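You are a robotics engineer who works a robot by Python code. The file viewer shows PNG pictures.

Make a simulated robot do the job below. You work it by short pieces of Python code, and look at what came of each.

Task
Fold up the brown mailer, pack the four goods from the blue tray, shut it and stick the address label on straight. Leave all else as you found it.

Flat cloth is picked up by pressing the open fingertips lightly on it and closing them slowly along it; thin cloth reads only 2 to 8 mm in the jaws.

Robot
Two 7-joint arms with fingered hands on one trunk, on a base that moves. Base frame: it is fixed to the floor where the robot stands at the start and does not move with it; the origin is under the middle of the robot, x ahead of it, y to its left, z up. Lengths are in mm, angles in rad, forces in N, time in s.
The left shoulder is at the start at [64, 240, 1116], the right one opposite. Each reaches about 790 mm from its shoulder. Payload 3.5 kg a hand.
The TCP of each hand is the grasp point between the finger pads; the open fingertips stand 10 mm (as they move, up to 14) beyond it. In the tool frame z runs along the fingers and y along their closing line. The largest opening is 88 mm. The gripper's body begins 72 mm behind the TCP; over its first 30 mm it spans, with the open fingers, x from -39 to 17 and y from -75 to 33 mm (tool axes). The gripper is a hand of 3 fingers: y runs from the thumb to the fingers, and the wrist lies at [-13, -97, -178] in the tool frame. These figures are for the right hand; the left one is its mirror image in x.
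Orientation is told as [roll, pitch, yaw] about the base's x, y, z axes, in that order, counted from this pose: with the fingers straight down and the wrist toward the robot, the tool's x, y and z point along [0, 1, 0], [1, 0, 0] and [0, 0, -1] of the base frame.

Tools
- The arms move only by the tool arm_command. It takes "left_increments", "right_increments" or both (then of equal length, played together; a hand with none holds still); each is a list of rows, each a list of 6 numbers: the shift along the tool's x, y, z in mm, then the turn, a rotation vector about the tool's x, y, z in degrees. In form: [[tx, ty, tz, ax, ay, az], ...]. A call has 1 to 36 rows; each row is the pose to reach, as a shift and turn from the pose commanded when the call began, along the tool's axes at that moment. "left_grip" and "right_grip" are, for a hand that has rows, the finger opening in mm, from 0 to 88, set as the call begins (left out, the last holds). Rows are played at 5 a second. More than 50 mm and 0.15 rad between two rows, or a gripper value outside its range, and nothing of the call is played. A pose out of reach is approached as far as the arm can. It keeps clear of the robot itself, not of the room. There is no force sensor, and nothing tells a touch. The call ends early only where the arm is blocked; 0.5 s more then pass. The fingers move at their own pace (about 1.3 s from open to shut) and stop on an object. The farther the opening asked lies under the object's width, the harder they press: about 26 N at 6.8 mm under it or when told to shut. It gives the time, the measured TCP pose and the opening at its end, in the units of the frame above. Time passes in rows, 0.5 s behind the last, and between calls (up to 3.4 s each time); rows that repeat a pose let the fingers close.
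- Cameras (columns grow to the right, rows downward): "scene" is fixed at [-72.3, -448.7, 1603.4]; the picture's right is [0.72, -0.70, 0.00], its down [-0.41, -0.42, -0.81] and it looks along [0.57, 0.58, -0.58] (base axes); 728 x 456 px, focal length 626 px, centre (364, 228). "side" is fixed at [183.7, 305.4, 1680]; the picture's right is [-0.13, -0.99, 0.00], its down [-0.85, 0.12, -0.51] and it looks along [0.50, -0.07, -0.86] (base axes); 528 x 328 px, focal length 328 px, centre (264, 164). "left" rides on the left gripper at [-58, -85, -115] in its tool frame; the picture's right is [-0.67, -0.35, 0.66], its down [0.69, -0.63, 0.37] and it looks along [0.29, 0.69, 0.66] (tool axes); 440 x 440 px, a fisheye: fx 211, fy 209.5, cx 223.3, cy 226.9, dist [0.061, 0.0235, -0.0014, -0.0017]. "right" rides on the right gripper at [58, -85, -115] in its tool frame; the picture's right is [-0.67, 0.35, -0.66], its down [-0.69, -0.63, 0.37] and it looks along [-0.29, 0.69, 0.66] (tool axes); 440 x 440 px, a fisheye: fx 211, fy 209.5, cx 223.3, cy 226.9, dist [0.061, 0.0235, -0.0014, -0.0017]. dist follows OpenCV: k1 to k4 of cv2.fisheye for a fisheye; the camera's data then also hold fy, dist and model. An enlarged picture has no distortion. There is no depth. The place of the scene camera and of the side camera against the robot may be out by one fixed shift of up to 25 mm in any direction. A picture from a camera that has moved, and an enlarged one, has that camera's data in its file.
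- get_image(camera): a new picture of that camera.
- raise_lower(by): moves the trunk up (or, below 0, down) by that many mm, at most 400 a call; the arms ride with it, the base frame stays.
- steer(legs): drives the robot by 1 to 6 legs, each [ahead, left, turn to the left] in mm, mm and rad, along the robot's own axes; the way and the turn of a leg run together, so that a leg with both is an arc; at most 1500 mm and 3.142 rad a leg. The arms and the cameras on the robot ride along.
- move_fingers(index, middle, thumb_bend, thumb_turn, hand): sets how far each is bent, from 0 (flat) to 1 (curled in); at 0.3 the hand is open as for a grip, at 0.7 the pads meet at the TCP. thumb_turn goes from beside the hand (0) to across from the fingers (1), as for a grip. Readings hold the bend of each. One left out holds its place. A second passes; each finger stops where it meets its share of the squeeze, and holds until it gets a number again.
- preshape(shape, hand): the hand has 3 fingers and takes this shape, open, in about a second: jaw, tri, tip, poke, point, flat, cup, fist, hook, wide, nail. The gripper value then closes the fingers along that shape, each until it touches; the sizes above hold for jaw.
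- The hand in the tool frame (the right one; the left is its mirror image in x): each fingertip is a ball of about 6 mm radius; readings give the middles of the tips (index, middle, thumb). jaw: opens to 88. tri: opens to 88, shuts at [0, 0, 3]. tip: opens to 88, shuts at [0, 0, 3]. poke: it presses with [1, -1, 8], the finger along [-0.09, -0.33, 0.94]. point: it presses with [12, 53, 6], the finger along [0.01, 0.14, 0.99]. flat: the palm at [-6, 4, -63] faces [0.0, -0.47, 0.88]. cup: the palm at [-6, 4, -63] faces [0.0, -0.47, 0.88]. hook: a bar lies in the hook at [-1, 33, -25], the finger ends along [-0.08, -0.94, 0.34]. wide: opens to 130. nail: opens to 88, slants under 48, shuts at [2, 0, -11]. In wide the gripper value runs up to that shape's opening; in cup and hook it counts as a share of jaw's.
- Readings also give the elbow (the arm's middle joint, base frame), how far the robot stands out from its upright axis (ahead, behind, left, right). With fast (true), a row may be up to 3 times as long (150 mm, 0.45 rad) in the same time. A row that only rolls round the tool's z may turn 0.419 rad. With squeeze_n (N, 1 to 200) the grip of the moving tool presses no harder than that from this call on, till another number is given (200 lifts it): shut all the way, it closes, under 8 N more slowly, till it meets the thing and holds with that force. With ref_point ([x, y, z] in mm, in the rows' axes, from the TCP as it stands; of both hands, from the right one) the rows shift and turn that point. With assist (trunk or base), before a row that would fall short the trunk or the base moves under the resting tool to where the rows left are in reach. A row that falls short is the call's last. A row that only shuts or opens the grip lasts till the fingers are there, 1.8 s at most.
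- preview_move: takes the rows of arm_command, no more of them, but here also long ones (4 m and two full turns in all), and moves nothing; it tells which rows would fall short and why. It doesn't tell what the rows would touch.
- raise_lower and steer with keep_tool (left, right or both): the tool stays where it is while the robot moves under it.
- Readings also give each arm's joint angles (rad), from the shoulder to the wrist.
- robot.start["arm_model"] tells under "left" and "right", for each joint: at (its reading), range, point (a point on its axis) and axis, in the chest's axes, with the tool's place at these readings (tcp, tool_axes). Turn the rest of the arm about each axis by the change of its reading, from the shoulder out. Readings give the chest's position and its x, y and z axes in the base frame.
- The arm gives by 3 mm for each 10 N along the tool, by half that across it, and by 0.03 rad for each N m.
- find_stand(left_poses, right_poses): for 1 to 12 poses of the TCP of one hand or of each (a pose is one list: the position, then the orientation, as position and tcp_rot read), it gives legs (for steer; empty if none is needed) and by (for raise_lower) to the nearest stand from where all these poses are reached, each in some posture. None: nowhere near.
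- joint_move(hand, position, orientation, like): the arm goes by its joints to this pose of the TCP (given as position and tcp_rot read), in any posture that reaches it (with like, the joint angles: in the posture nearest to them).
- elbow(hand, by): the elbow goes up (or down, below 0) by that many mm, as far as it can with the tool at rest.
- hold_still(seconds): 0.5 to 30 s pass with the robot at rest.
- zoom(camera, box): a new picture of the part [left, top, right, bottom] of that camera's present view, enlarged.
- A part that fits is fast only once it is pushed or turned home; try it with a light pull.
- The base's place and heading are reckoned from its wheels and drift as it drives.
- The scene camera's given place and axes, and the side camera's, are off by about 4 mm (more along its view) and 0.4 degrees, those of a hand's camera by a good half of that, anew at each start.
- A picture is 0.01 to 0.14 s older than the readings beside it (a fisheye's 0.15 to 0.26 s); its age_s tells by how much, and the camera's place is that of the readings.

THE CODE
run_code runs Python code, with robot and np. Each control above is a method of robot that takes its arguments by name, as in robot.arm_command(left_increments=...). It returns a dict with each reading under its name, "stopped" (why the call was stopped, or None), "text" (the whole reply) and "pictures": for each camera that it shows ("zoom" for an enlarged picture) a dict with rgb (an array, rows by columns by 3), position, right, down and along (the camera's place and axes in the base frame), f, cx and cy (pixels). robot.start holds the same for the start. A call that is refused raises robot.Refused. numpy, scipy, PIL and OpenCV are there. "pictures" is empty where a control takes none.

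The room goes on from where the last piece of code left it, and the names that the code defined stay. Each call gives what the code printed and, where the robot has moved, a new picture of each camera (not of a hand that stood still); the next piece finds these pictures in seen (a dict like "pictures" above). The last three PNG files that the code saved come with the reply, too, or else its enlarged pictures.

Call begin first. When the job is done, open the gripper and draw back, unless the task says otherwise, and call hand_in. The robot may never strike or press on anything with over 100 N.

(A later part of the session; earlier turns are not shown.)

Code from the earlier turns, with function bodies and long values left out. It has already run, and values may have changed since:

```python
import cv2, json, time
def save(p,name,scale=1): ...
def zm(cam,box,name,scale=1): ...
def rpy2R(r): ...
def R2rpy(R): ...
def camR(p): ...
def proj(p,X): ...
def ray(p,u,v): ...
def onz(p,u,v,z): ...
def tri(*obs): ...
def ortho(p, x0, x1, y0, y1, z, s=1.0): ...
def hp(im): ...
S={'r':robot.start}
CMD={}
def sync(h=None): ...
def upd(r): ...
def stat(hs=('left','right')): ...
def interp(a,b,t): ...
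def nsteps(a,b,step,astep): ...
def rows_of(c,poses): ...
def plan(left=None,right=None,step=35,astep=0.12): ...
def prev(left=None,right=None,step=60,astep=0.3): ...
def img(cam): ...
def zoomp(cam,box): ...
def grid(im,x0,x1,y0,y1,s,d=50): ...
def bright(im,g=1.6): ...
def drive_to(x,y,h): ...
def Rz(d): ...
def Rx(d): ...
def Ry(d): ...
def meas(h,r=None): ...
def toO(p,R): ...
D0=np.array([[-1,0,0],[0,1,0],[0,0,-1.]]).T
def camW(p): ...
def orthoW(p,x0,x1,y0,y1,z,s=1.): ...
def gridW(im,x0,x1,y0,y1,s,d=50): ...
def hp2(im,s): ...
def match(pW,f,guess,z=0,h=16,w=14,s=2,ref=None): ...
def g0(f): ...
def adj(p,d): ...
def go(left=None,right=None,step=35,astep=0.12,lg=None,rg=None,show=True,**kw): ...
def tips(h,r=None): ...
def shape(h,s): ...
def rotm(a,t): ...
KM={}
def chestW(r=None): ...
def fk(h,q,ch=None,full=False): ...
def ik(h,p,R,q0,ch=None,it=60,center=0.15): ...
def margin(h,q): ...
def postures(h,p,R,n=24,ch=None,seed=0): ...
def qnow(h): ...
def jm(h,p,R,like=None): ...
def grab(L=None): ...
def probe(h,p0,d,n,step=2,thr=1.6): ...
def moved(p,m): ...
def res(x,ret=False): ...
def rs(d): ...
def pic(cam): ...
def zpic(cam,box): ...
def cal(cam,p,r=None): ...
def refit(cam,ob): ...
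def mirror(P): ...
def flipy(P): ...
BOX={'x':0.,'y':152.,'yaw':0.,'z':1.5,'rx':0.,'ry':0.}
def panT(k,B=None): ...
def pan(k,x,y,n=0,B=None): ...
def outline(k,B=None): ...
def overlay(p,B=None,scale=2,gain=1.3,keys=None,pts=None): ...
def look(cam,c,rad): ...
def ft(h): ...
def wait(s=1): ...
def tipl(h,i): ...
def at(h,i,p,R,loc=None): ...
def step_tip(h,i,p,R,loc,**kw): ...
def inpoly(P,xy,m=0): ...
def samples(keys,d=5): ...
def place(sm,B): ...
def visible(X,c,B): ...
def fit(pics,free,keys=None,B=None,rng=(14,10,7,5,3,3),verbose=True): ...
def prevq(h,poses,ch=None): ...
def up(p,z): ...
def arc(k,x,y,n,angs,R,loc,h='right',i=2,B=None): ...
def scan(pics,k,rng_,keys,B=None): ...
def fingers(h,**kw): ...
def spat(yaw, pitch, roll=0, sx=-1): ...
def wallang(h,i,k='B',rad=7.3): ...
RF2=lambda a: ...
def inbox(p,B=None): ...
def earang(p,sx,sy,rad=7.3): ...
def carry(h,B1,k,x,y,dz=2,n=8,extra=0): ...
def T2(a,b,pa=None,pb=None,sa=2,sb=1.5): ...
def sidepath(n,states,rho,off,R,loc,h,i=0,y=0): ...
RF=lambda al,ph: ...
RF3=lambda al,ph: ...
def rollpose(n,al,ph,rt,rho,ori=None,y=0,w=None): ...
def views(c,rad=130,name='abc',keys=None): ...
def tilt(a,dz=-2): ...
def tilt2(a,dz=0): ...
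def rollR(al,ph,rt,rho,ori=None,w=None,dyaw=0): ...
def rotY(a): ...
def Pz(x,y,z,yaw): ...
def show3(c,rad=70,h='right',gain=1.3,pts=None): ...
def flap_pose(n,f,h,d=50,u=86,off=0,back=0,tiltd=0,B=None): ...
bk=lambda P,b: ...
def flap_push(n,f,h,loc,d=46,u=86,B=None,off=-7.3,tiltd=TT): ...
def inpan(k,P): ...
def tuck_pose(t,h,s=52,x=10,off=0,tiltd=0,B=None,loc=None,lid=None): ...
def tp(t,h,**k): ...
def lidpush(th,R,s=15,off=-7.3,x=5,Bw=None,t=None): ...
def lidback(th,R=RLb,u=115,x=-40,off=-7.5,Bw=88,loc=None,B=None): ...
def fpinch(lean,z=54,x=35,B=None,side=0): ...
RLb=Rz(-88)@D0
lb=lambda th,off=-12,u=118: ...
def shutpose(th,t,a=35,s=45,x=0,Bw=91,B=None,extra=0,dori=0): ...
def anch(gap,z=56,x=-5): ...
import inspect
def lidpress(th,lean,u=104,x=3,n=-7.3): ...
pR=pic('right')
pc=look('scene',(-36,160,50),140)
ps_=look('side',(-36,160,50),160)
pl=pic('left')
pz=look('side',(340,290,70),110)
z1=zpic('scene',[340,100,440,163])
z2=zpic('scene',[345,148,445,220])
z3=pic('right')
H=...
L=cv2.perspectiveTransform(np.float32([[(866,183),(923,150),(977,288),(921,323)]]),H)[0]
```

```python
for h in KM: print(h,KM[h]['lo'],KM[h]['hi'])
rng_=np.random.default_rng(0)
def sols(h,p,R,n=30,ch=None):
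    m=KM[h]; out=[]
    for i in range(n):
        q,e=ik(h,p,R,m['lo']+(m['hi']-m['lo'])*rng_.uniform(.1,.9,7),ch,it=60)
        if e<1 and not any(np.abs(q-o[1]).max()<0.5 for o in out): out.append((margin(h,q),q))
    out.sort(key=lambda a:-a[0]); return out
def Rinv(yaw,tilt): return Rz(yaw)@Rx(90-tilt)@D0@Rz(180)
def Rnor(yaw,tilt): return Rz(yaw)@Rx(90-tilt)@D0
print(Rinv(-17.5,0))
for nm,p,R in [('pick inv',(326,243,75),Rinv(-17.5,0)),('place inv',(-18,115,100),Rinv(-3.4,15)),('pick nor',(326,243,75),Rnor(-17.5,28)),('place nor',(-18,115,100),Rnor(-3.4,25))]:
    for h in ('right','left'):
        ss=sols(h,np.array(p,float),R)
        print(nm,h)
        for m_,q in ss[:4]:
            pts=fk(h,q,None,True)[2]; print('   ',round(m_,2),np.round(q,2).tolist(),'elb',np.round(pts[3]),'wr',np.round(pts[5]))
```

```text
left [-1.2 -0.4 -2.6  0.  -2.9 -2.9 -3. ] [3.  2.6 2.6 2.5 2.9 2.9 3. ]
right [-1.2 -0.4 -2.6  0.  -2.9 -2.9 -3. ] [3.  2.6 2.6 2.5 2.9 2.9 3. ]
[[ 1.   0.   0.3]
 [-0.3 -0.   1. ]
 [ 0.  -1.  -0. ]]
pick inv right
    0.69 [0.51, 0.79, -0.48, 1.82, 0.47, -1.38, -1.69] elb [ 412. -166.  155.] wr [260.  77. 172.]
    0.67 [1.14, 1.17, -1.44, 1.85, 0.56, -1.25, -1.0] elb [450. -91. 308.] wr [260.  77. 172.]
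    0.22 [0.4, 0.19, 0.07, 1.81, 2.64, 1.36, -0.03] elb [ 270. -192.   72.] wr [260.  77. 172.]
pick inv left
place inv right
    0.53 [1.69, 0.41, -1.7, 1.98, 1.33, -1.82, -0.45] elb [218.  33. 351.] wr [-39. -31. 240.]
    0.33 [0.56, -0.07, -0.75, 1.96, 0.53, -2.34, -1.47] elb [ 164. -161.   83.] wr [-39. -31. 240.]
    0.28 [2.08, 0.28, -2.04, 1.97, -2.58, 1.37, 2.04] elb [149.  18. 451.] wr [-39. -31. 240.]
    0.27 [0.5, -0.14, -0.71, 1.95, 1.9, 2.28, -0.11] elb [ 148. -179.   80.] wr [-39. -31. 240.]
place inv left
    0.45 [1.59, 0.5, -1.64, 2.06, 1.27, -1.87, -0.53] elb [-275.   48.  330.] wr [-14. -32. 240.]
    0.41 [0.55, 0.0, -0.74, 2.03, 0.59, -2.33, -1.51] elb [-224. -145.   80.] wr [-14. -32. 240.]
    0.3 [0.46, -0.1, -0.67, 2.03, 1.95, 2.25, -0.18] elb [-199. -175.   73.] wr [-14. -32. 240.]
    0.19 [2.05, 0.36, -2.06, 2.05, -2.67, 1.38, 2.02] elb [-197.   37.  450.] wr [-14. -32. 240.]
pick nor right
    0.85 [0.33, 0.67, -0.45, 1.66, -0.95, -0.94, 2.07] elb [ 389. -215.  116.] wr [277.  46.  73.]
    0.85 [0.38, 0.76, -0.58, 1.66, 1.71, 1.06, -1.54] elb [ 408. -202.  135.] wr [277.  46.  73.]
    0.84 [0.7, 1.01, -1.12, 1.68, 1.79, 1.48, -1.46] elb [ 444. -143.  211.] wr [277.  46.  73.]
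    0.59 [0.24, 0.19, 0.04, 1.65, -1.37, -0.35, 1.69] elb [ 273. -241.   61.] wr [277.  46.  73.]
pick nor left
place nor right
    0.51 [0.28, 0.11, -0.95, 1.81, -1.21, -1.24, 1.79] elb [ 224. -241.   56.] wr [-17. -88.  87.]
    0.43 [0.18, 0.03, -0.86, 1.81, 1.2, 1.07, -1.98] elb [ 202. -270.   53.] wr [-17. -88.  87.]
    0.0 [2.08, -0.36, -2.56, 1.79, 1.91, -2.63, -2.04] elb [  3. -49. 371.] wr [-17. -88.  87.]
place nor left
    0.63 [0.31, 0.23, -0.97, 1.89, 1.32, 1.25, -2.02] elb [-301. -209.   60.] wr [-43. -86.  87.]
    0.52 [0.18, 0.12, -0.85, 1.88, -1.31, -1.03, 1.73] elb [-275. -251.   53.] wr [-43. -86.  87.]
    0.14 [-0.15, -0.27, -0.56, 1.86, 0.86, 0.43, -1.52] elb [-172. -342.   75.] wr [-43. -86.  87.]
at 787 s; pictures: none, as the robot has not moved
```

```python
B1=dict(BOX)
def thpush(y,z=62,x=35): return at('right',2,pan('base',x,y,z-1.5),Rz(BOX['yaw'])@Rx(25)@D0)
print(prevq('right',[(np.array([80,110,190.]),Rx(18)@D0),thpush(-100,110),thpush(-100),thpush(-76)]))
go(right=[(np.array([80,112,190.]),Rx(18)@D0),thpush(-100,110),thpush(-95)])
go(left=[anch(18,130),anch(18),anch(0)],step=25)
print(inpan('base',tips('left')),inpan('base',tips('right')))
go(right=[thpush(-84),thpush(-80),thpush(-76)],step=2)
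print(inpan('base',tips('left')),inpan('base',tips('right')))
ps=show3((-36,130,70),150)
```

```text
[(np.float64(0.14), np.float64(0.0)), (np.float64(0.34), np.float64(0.0)), (np.float64(0.42), np.float64(0.0)), (np.float64(0.48), np.float64(0.0))]
right p [ -3.5 102.6  83.8] err [ 0.7 -1.4  2.1] rot err [-0.2 -0.3 -0.3] grip 71.1 q [0.71, 0.3, -1.04, 2.11, 0.3, -2.13, 1.9] elb [827.9, 4.7, 865.8]
t 789.2 base [580.2, -271.5, 1.689] chest [573.5, -245.3, 1120.9]
left p [-34.3 248.3  57. ] err [1.5 3.2 1. ] rot err [ 0.1 -0.2  0.1] grip 80.1 q [1.27, 0.37, -0.75, 0.84, 2.01, -1.58, -0.56] elb [276.9, 59.3, 1011.6]
t 793.0 base [580.2, -271.5, 1.689] chest [573.4, -244.9, 1121.5]
[[ 43.7  81.4  52.9]
 [ 44.5  95.8  51.3]
 [-52.2  82.   53.2]] [[ 30.4 -18.7  96.5]
 [ 45.  -19.1  96.6]
 [ 36.  -95.8  63.1]]
right p [ -2.4 123.   83. ] err [ 0.7 -0.   1.3] rot err [-0.1 -0.1 -0.1] grip 73.0 q [0.76, 0.32, -1.02, 2.06, 0.33, -2.08, 1.9] elb [831.5, 18.4, 878.0]
t 795.5 base [580.2, -271.5, 1.689] chest [573.5, -245.0, 1121.3]
[[ 43.5  81.9  53. ]
 [ 44.2  96.3  51.4]
 [-52.5  82.4  53.3]] [[ 29.9   1.1  95.3]
 [ 44.5   0.7  95.4]
 [ 35.6 -77.9  61.1]]
at 795 s; pictures: scene, right, left, side, a.png, b.png, c.png
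```

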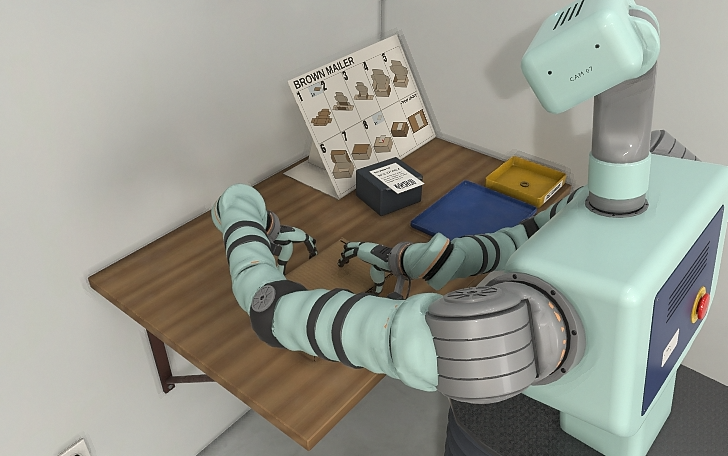

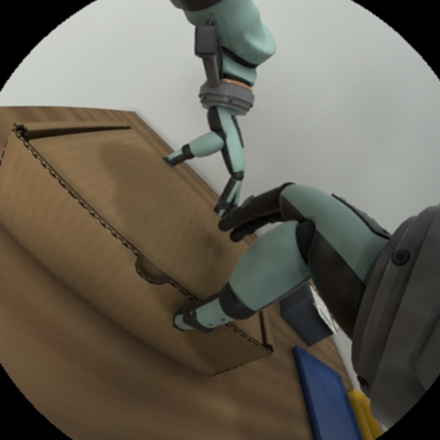

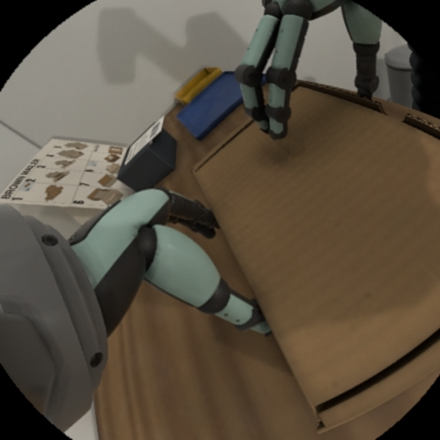

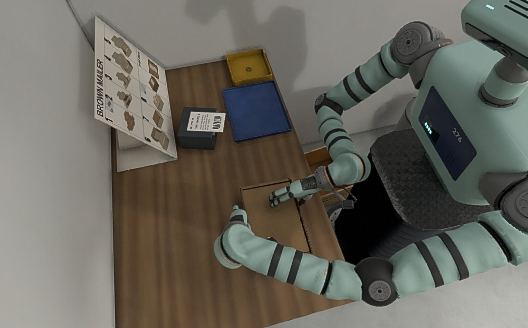

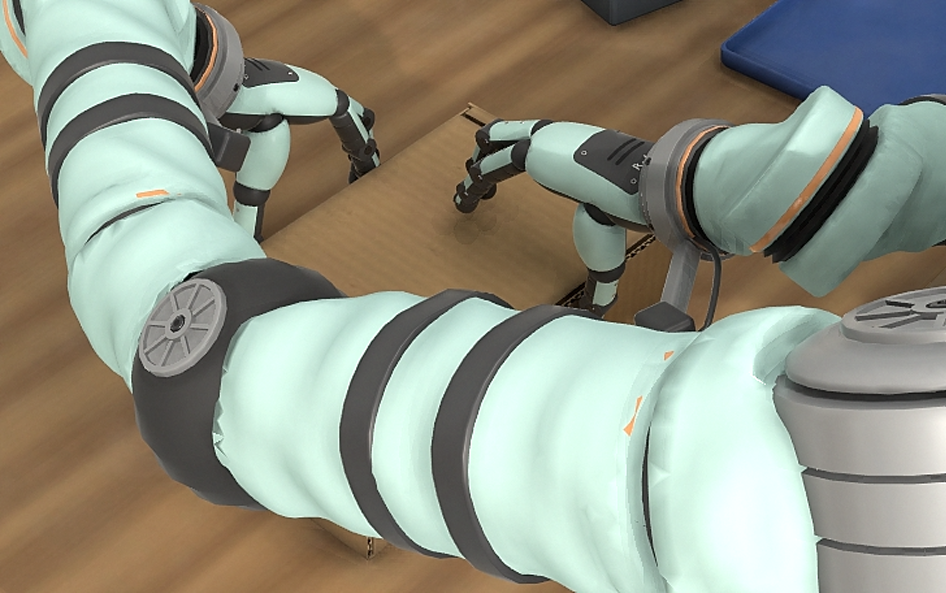

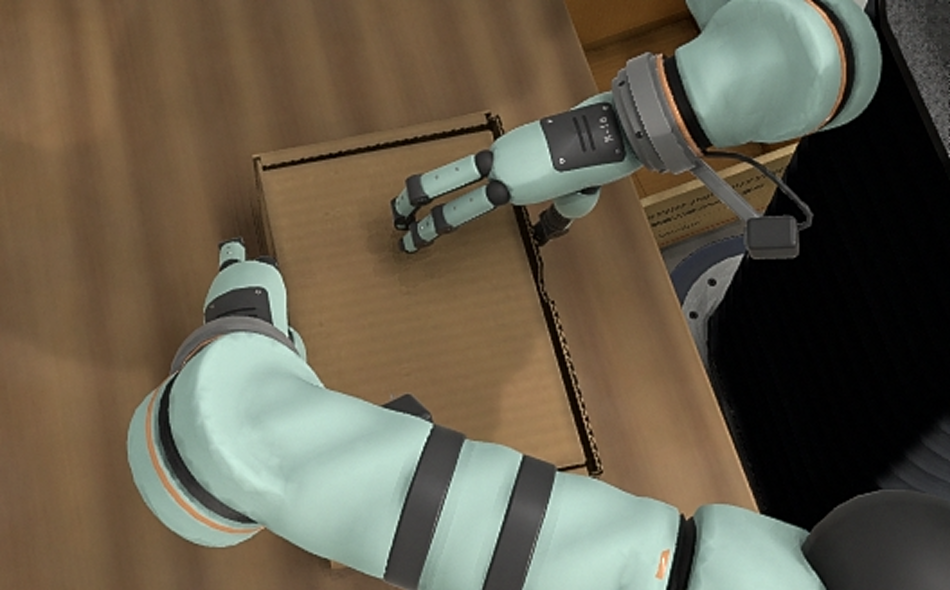

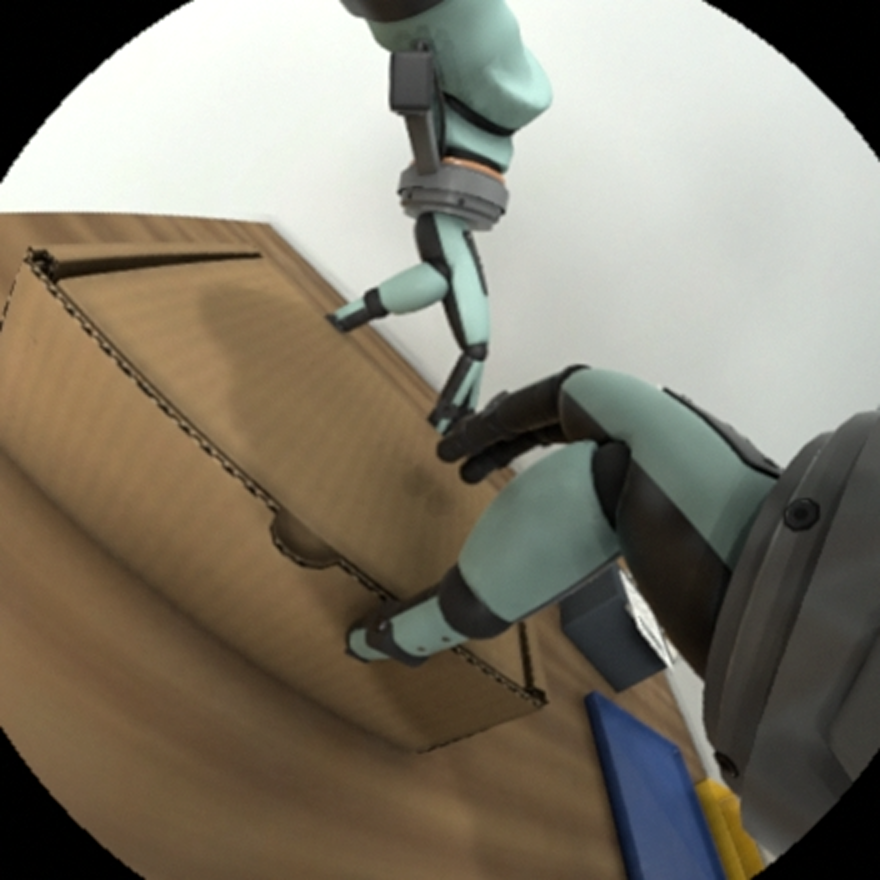

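```python
locT=tipl('right',2); p,R=CMD['right']; ey=Rz(BOX['yaw'])[:,1]
go(right=[(p+ey*2,R),(p+ey*4.5,R)],step=1.5)
print(inpan('base',tips('left')),inpan('base',tips('right')), S['r']['right_fingertips'])
ps=show3((-36,130,70),150)
```

```text
right p [ -2.4 126.3  83.4] err [ 0.4 -1.2  1.7] rot err [-0.2 -0.1 -0.1] grip 73.3 q [0.76, 0.33, -1.02, 2.05, 0.33, -2.07, 1.89] elb [833.0, 16.2, 880.3]
t 796.8 base [580.2, -271.5, 1.689] chest [573.4, -244.8, 1121.3]
[[ 43.3  81.6  54.6]
 [ 44.2  95.9  51.2]
 [-52.4  82.1  53.4]] [[ 29.7   4.4  95.7]
 [ 44.3   4.   95.8]
 [ 35.2 -72.7  61.9]] [[5.7, 41.8, 4.1], [-8.9, 41.5, 3.9], [0.1, -42.3, 2.4]]
at 797 s; pictures: scene, right, side, a.png, b.png, c.png
```

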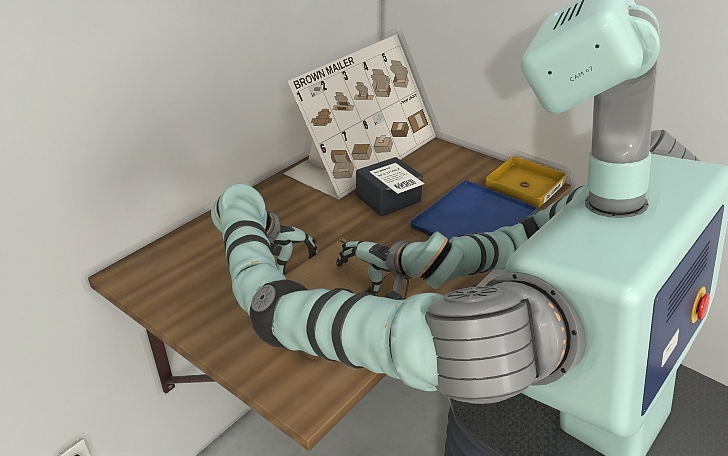

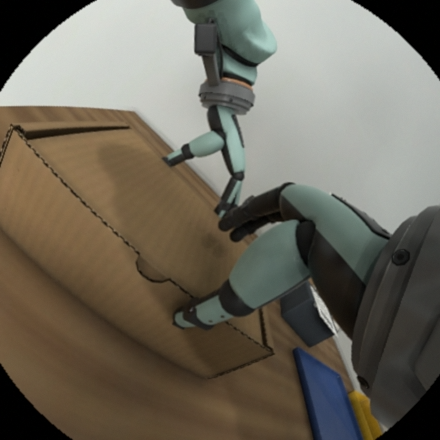

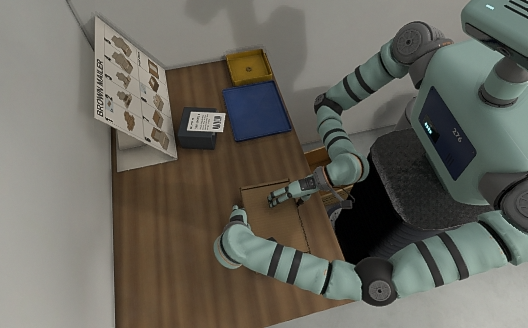

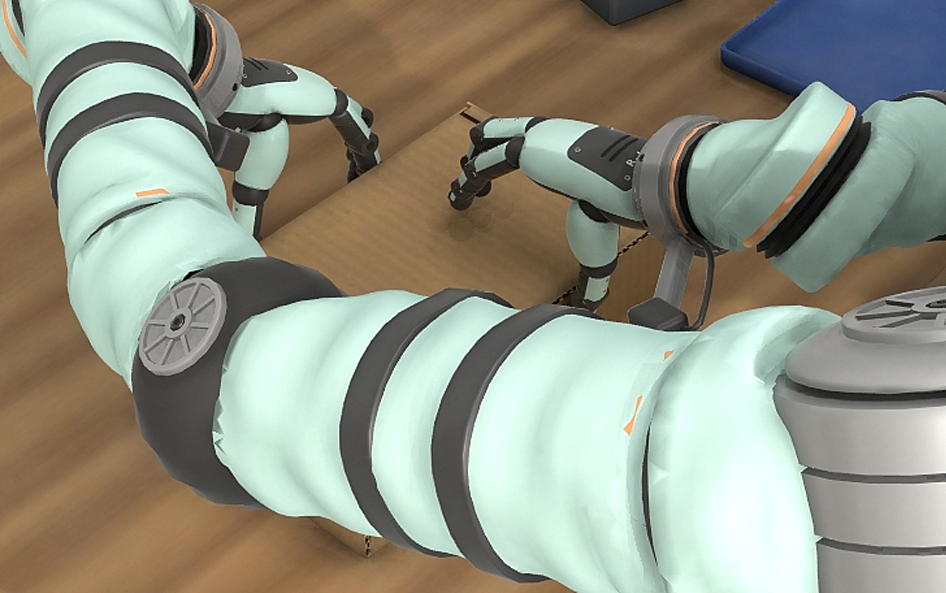

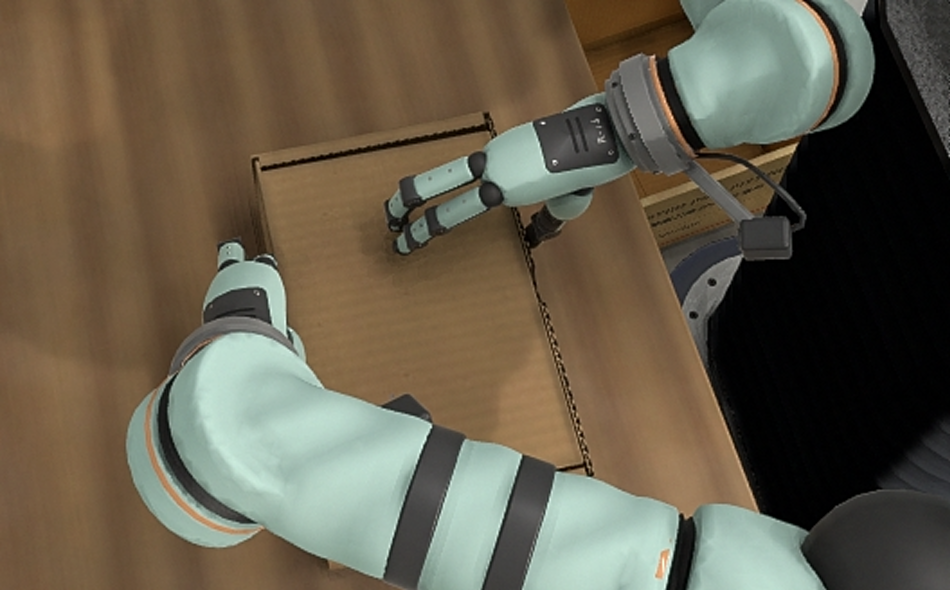

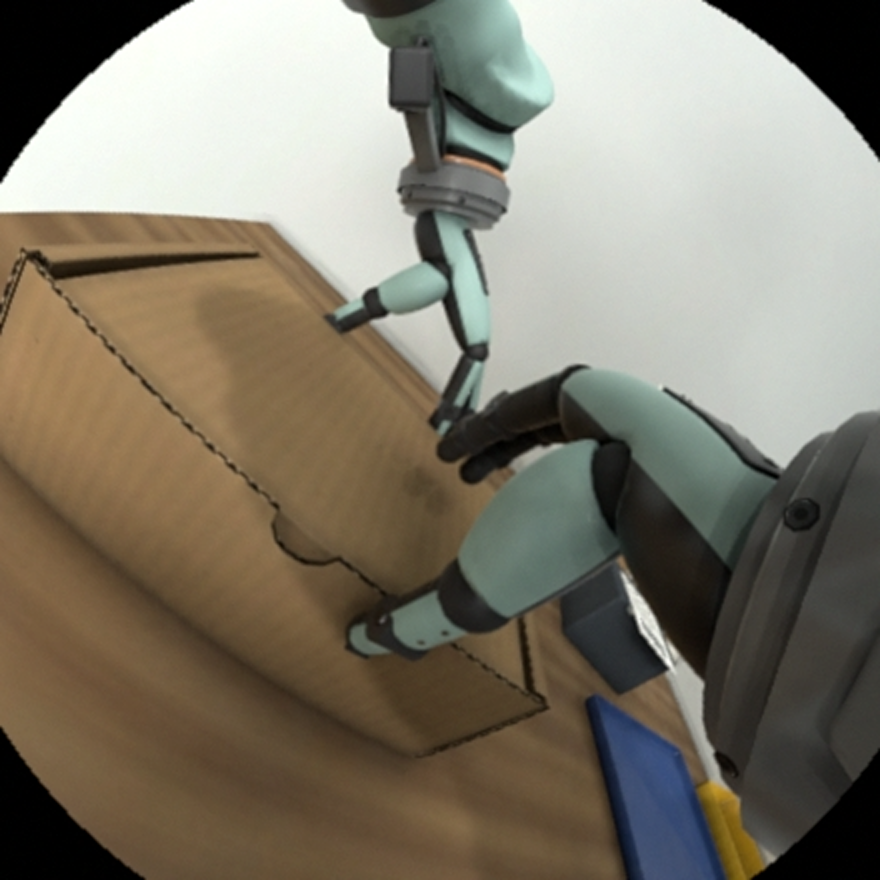

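```python
p,R=CMD['right']
go(right=[(p-ey*4,R),(p-ey*10,R)],step=2,show=False)
go(right=[(p-ey*22,R),(p-ey*22+[0,0,55],R)],step=15)
pR=pic('right')
go(left=[anch(18),anch(18,130),(np.array([-250,235,200.]),RLb)],step=25)
go(right=(np.array([100,140,200.]),Rx(20)@D0))
pc=look('scene',(-36,160,50),140); ps_=look('side',(-36,160,50),160); pl=pic('left'); pr=pic('right')
BOX['y']+=3; BOX['F']=89
fit([pc,ps_,pl,pR,pr],['x','y','yaw','F','B','lid'],keys=['base','F','B','lid','oR','oL','sR','sL'],rng=(6,4,3,3))
save(overlay(ps_,keys=[]),'a.png'); save(overlay(pc,keys=[],scale=1.5),'b.png'); save(overlay(pr,keys=[],scale=2),'c.png')
```

```text
right p [ -3.  105.  138.9] err [ 1.  -0.6  2.2] rot err [-0.1 -0.1 -0. ] grip 71.5 q [0.74, 0.22, -0.91, 2.19, 0.41, -2.3, 1.82] elb [802.9, 7.0, 869.0]
t 799.7 base [580.2, -271.5, 1.689] chest [573.2, -244.7, 1121.2]
left p [-248.   234.3  201. ] err [ 2.  -0.7  1. ] rot err [-0.2 -0.2  0.3] grip 80.5 q [1.18, 0.98, -0.58, 1.3, 2.39, -1.86, -0.41] elb [115.7, -12.3, 1068.4]
t 803.6 base [580.2, -271.5, 1.689] chest [573.0, -245.0, 1119.7]
right p [101.  138.4 201. ] err [ 1.  -1.6  1. ] rot err [ 0.1 -0.1 -0.2] grip 71.5 q [0.74, 0.4, -0.46, 2.35, 0.87, -2.33, 1.58] elb [862.2, 29.3, 892.1]
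t 804.9 base [580.2, -271.5, 1.689] chest [574.2, -244.8, 1119.8]
fit {'x': -38.5, 'y': 164.1, 'yaw': -0.8, 'F': 88.5, 'B': 90.8, 'lid': 91.0} n 2321 med 0.69
at 805 s; pictures: scene, right, left, side, a.png, b.png, c.png
```

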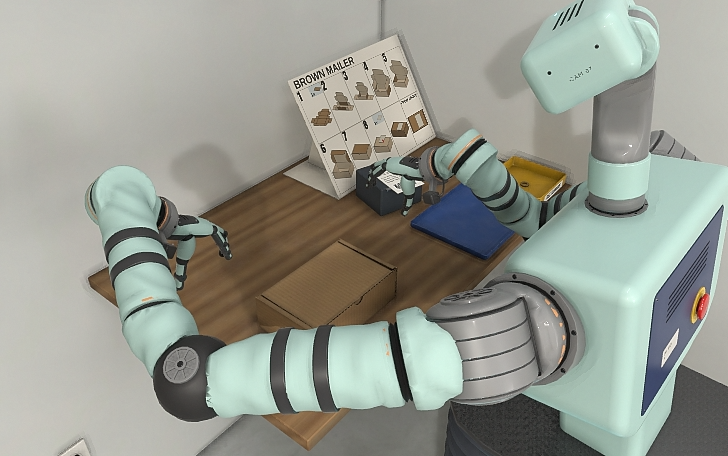

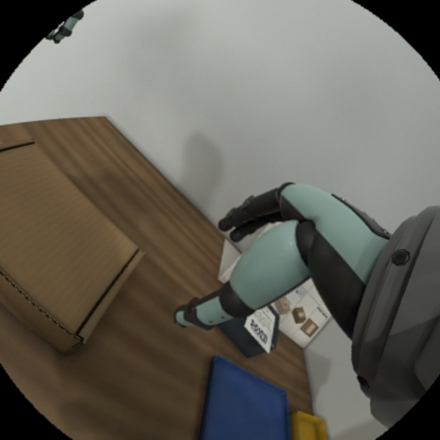

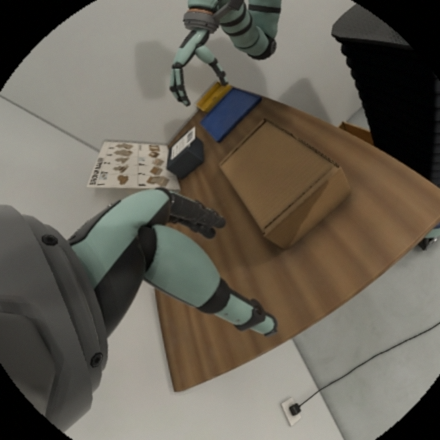

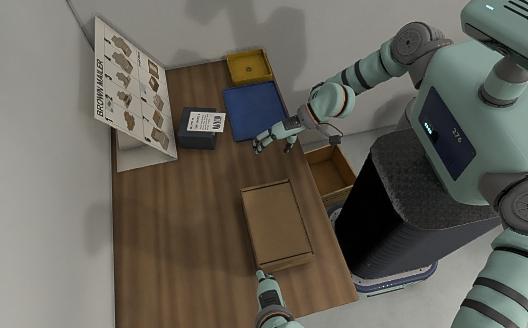

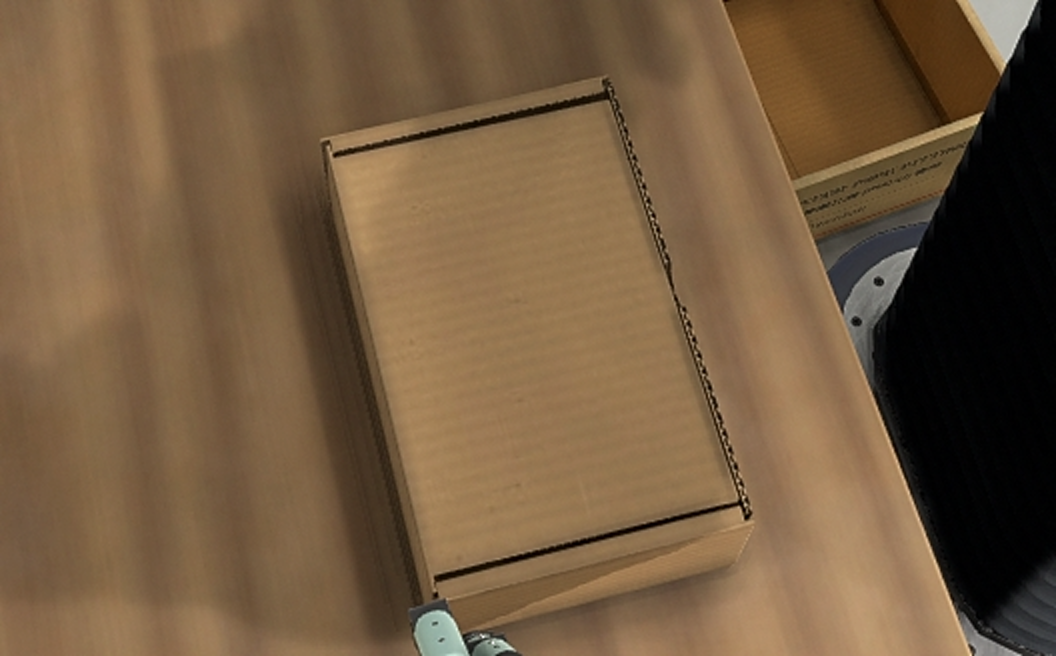

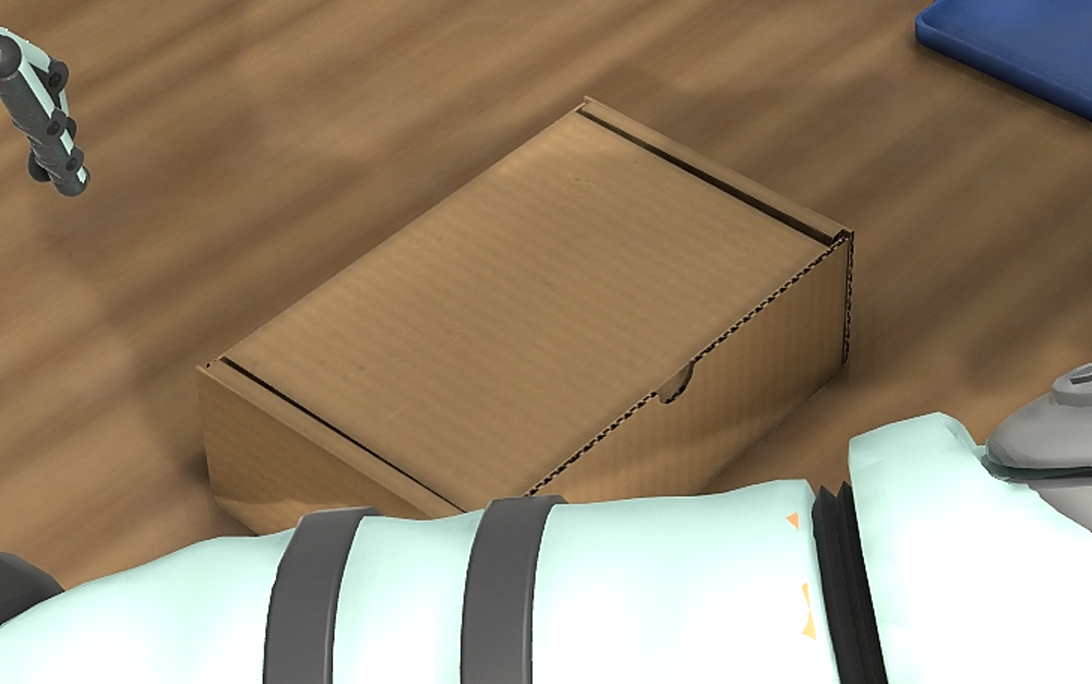

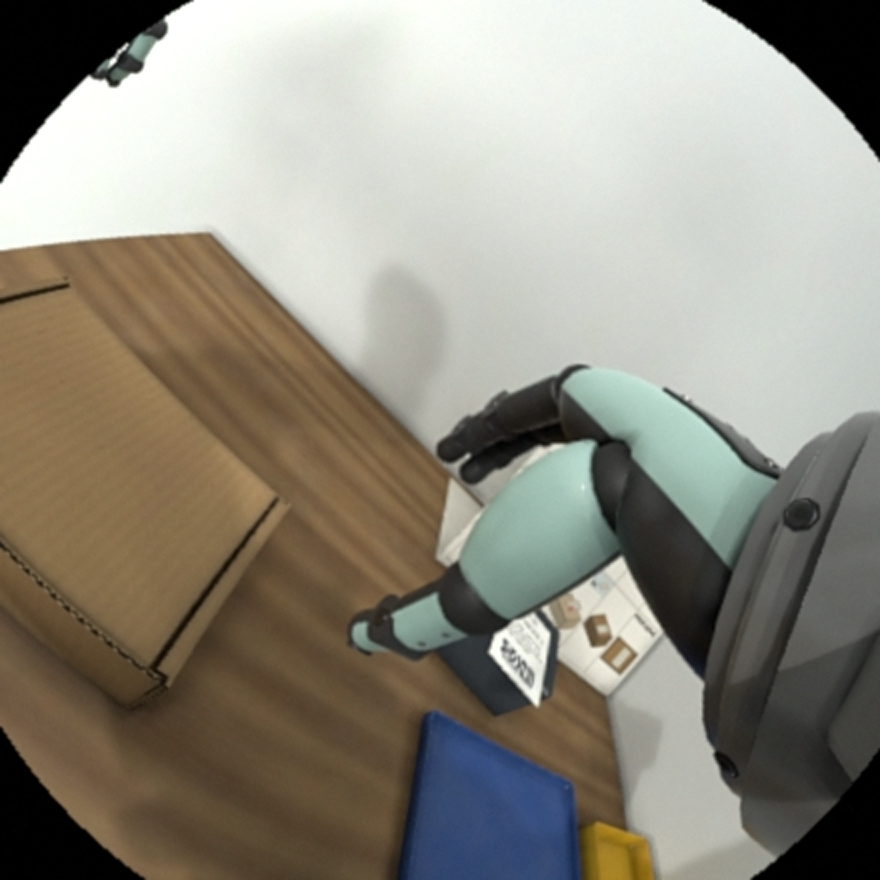

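```python
Rp=Rinv(-17.5,0); Ppre=np.array([290,160,170.])
qt,e=ik('right',Ppre,Rp,[0.51,0.79,-0.48,1.82,0.47,-1.38,-1.69]); print(qt,e,margin('right',qt))
q0=qnow('right')
for s in np.linspace(0,1,9):
    q=q0+(qt-q0)*s; p,R,pts,_=fk('right',q,None,True)
    print(np.round(p),'cam',np.round(p+R@[58,-85,-115]),'fing',np.round(p+R@[0,55,0]),'th',np.round(p+R@[0,-55,0]),'wr',np.round(pts[5]),'elb',np.round(pts[3]))
```

```text
[ 0.6  1.  -0.5  2.3  0.8 -1.9 -1.3] 1.9936434593807412e-13 0.19585648668649558
[103. 135. 204.] cam [ 45.  15. 282.] fing [103. 186. 223.] th [103.  83. 185.] wr [115. -18. 337.] elb [302. -94. 131.]
[133. 136. 189.] cam [ 73.   7. 250.] fing [118. 186. 205.] th [147.  85. 173.] wr [127. -14. 326.] elb [ 324. -101.  136.]
[163. 138. 179.] cam [110.   0. 226.] fing [135. 185. 186.] th [190.  90. 171.] wr [140. -11. 316.] elb [ 346. -108.  141.]
[192. 140. 173.] cam [151.  -4. 211.] fing [156. 182. 168.] th [228.  99. 178.] wr [153.  -8. 306.] elb [ 367. -117.  149.]
[219. 144. 171.] cam [194.  -4. 205.] fing [180. 178. 152.] th [258. 110. 189.] wr [166.  -6. 297.] elb [ 387. -126.  157.]
[242. 148. 171.] cam [235.  -1. 210.] fing [206. 173. 138.] th [279. 124. 203.] wr [180.  -5. 288.] elb [ 406. -135.  168.]
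[262. 153. 171.] cam [269.   7. 222.] fing [233. 168. 127.] th [290. 138. 216.] wr [195.  -5. 280.] elb [ 424. -145.  180.]
[278. 157. 172.] cam [295.  19. 238.] fing [262. 164. 119.] th [293. 150. 224.] wr [209.  -5. 273.] elb [ 440. -156.  193.]
[290. 160. 170.] cam [311.  33. 255.] fing [290. 160. 115.] th [290. 160. 225.] wr [224.  -6. 267.] elb [ 455. -166.  207.]
at 805 s; pictures: none, as the robot has not moved
```

```python
jm('right',Ppre,Rp,like=qt)
go(right=(np.array([305,178,110.]),Rp),rg=36)
ps=show3((335,270,75),90)
print(S['r']['right_fingertips'])
```

```text
code15:3: UserWarning: Gimbal lock detected. Setting third angle to zero since it is not possible to uniquely determine all angles.
  po,ro=toO(p,R); kw={} if like is None else {'like':[float(a) for a in like]}
right p [290.  160.3 169.2] err [-0.   0.3 -0.8] rot err [ 0.2 -0.  -0. ] grip 71.5 q [0.57, 1.05, -0.55, 2.33, 0.83, -1.88, -1.26] elb [1030.0, -19.6, 977.3]
t 807.6 base [580.2, -271.5, 1.689] chest [574.9, -244.6, 1120.7]
right p [305.5 177.  109.5] err [ 0.5 -1.  -0.5] rot err [0.2 0.  0.2] grip 35.7 q [0.51, 1.04, -0.65, 2.17, 0.6, -1.62, -1.33] elb [1028.0, -31.9, 967.4]
t 809.2 base [580.2, -271.5, 1.689] chest [575.0, -244.6, 1120.7]
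[[5.7, 22.5, 3.5], [-8.6, 24.0, 2.8], [0.3, -23.3, 2.3]]
at 809 s; pictures: scene, right, side, a.png, b.png, c.png
```

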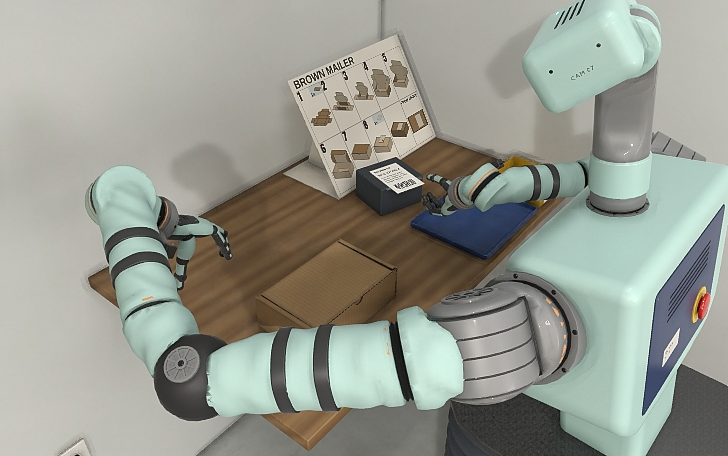

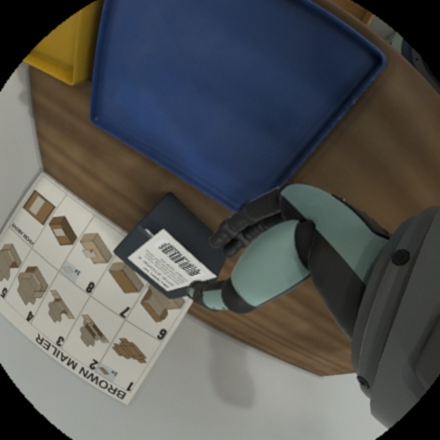

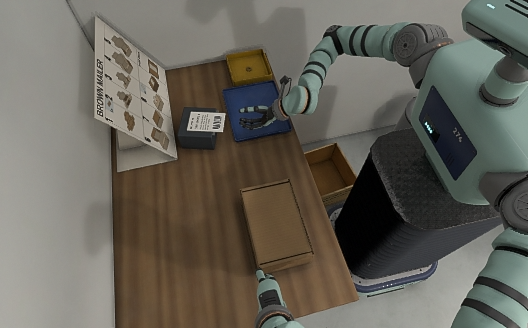

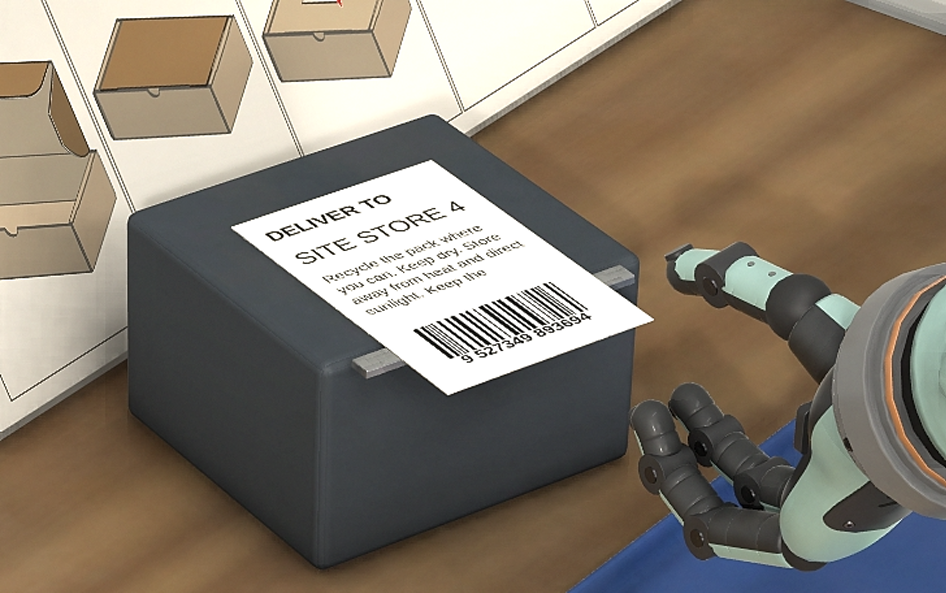

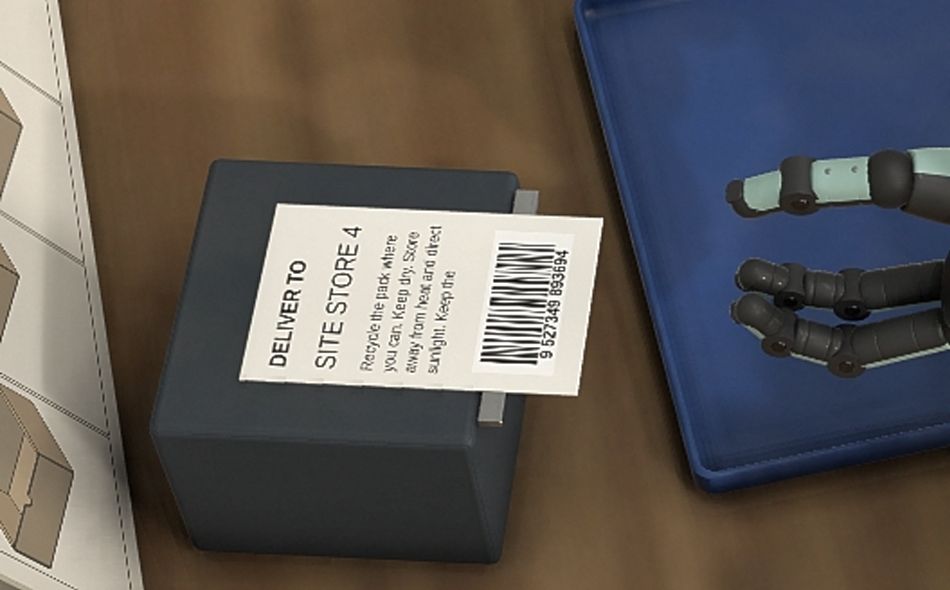

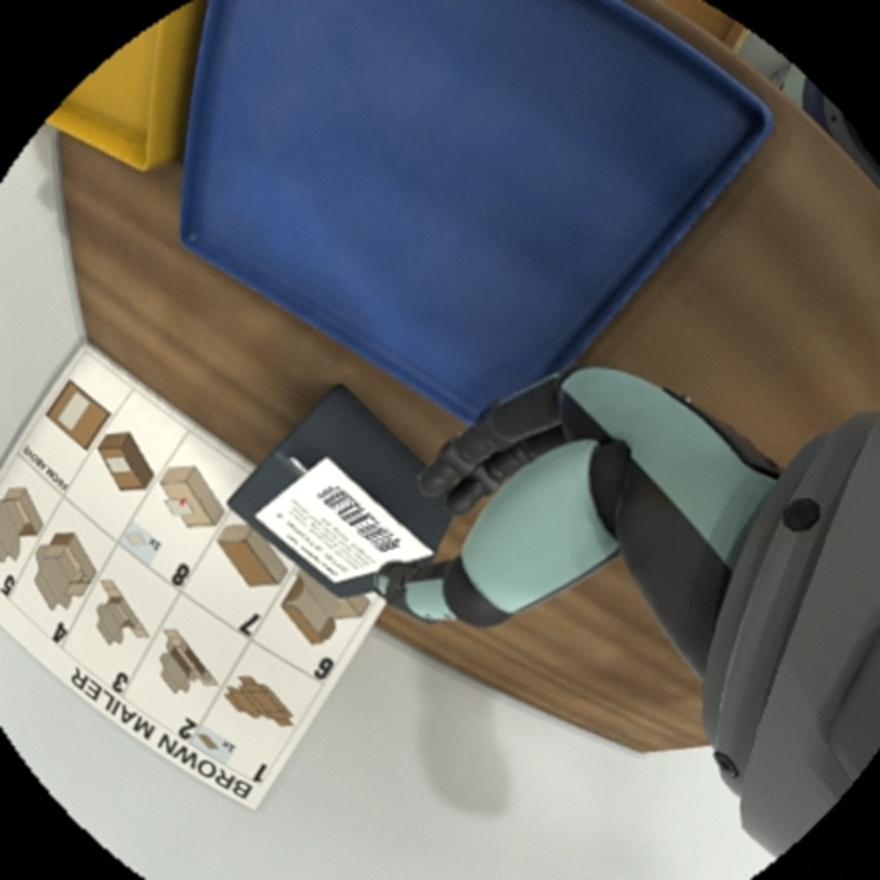

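```python
def ob(p,s,u,v): return (p,(u+.5)/s-.5,(v+.5)/s-.5)
C={'TL':[(231,226),(239,380),(334,583)],'TR':[(431,160),(277,204),(256,516)],'BR':[(653,321),(603,218),(328,458)],'BL':[(448,395),(577,395),(433,553)]}
LC={}
for k,v in C.items():
    o=[ob(p,s,*uv) for p,s,uv in zip(ps,(1.3,1.8,2),v)]
    LC[k],e=tri(*o); print(k,LC[k],e,'fixed only',tri(*o[:2]), 'hand z75',onz(*o[2],75))
for a,b in [((366,373),(502,420)),((636,276),(539,191))]:
    print('bar',tri(ob(ps[0],1.3,*a),ob(ps[1],1.8,*b)))
ax=(LC['TL']+LC['TR']-LC['BL']-LC['BR'])/2; wx=(LC['TR']+LC['BR']-LC['TL']-LC['BL'])/2
print(np.linalg.norm(ax),np.linalg.norm(wx),np.degrees(np.arctan2(-ax[0],ax[1])),np.degrees(np.arctan2(wx[1],wx[0])),(LC['BL']+LC['BR'])/2)
```

```text
TL [320.2 353.9  77.5] [1.2, 0.6, 1.3] fixed only (array([321.6, 354.4,  75.3]), [0.2, 0.2]) hand z75 [320.4 364.   75. ]
TR [392.5 330.8  76.9] [1.0, 0.6, 0.6] fixed only (array([394.7, 331.5,  74.8]), [0.1, 0.1]) hand z75 [393.7 336.8  75. ]
BR [357.8 222.   76.5] [1.1, 0.8, 0.7] fixed only (array([360.1, 222.4,  74.4]), [0.4, 0.4]) hand z75 [357.8 225.   75. ]
BL [285.6 245.   76.4] [1.0, 0.5, 0.6] fixed only (array([287.4, 245.5,  74.4]), [0.0, 0.0]) hand z75 [284.7 248.4  75. ]
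bar (array([283.1, 271.9,  74. ]), [0.6, 0.6])
bar (array([378.6, 241.7,  73.9]), [0.0, 0.0])
114.21295353821881 75.88348495233389 -17.652717789317308 -17.701952321886058 [321.7 233.5  76.4]
at 809 s; pictures: none, as the robot has not moved
```

```python
LY=-17.7; Rp=Rinv(LY,0); la=Rz(LY)[:,1]; Ln=np.array([322,233.7,76.3])
Pp=(Ln+la*9,Rp)
print(prevq('right',[bk(Pp,45),Pp]))
go(right=[bk(Pp,45),bk(Pp,22)],step=15,show=False)
go(right=Pp,step=6)
print(tips('right'))
ps=show3((328,250,75),60)
```

```text
[(np.float64(0.51), np.float64(0.0)), (np.float64(0.67), np.float64(0.0))]
right p [324.7 242.5  76.9] err [-0.1  0.2  0.6] rot err [0.2 0.  0.1] grip 36.0 q [0.64, 0.97, -0.72, 1.86, 0.52, -1.36, -1.45] elb [1009.5, -6.1, 960.4]
t 811.8 base [580.2, -271.5, 1.689] chest [574.9, -244.2, 1120.7]
[[330.9 244.1  52.9]
 [317.3 247.8  52.9]
 [325.7 244.5 100.2]]
at 812 s; pictures: scene, right, side, a.png, b.png, c.png
```

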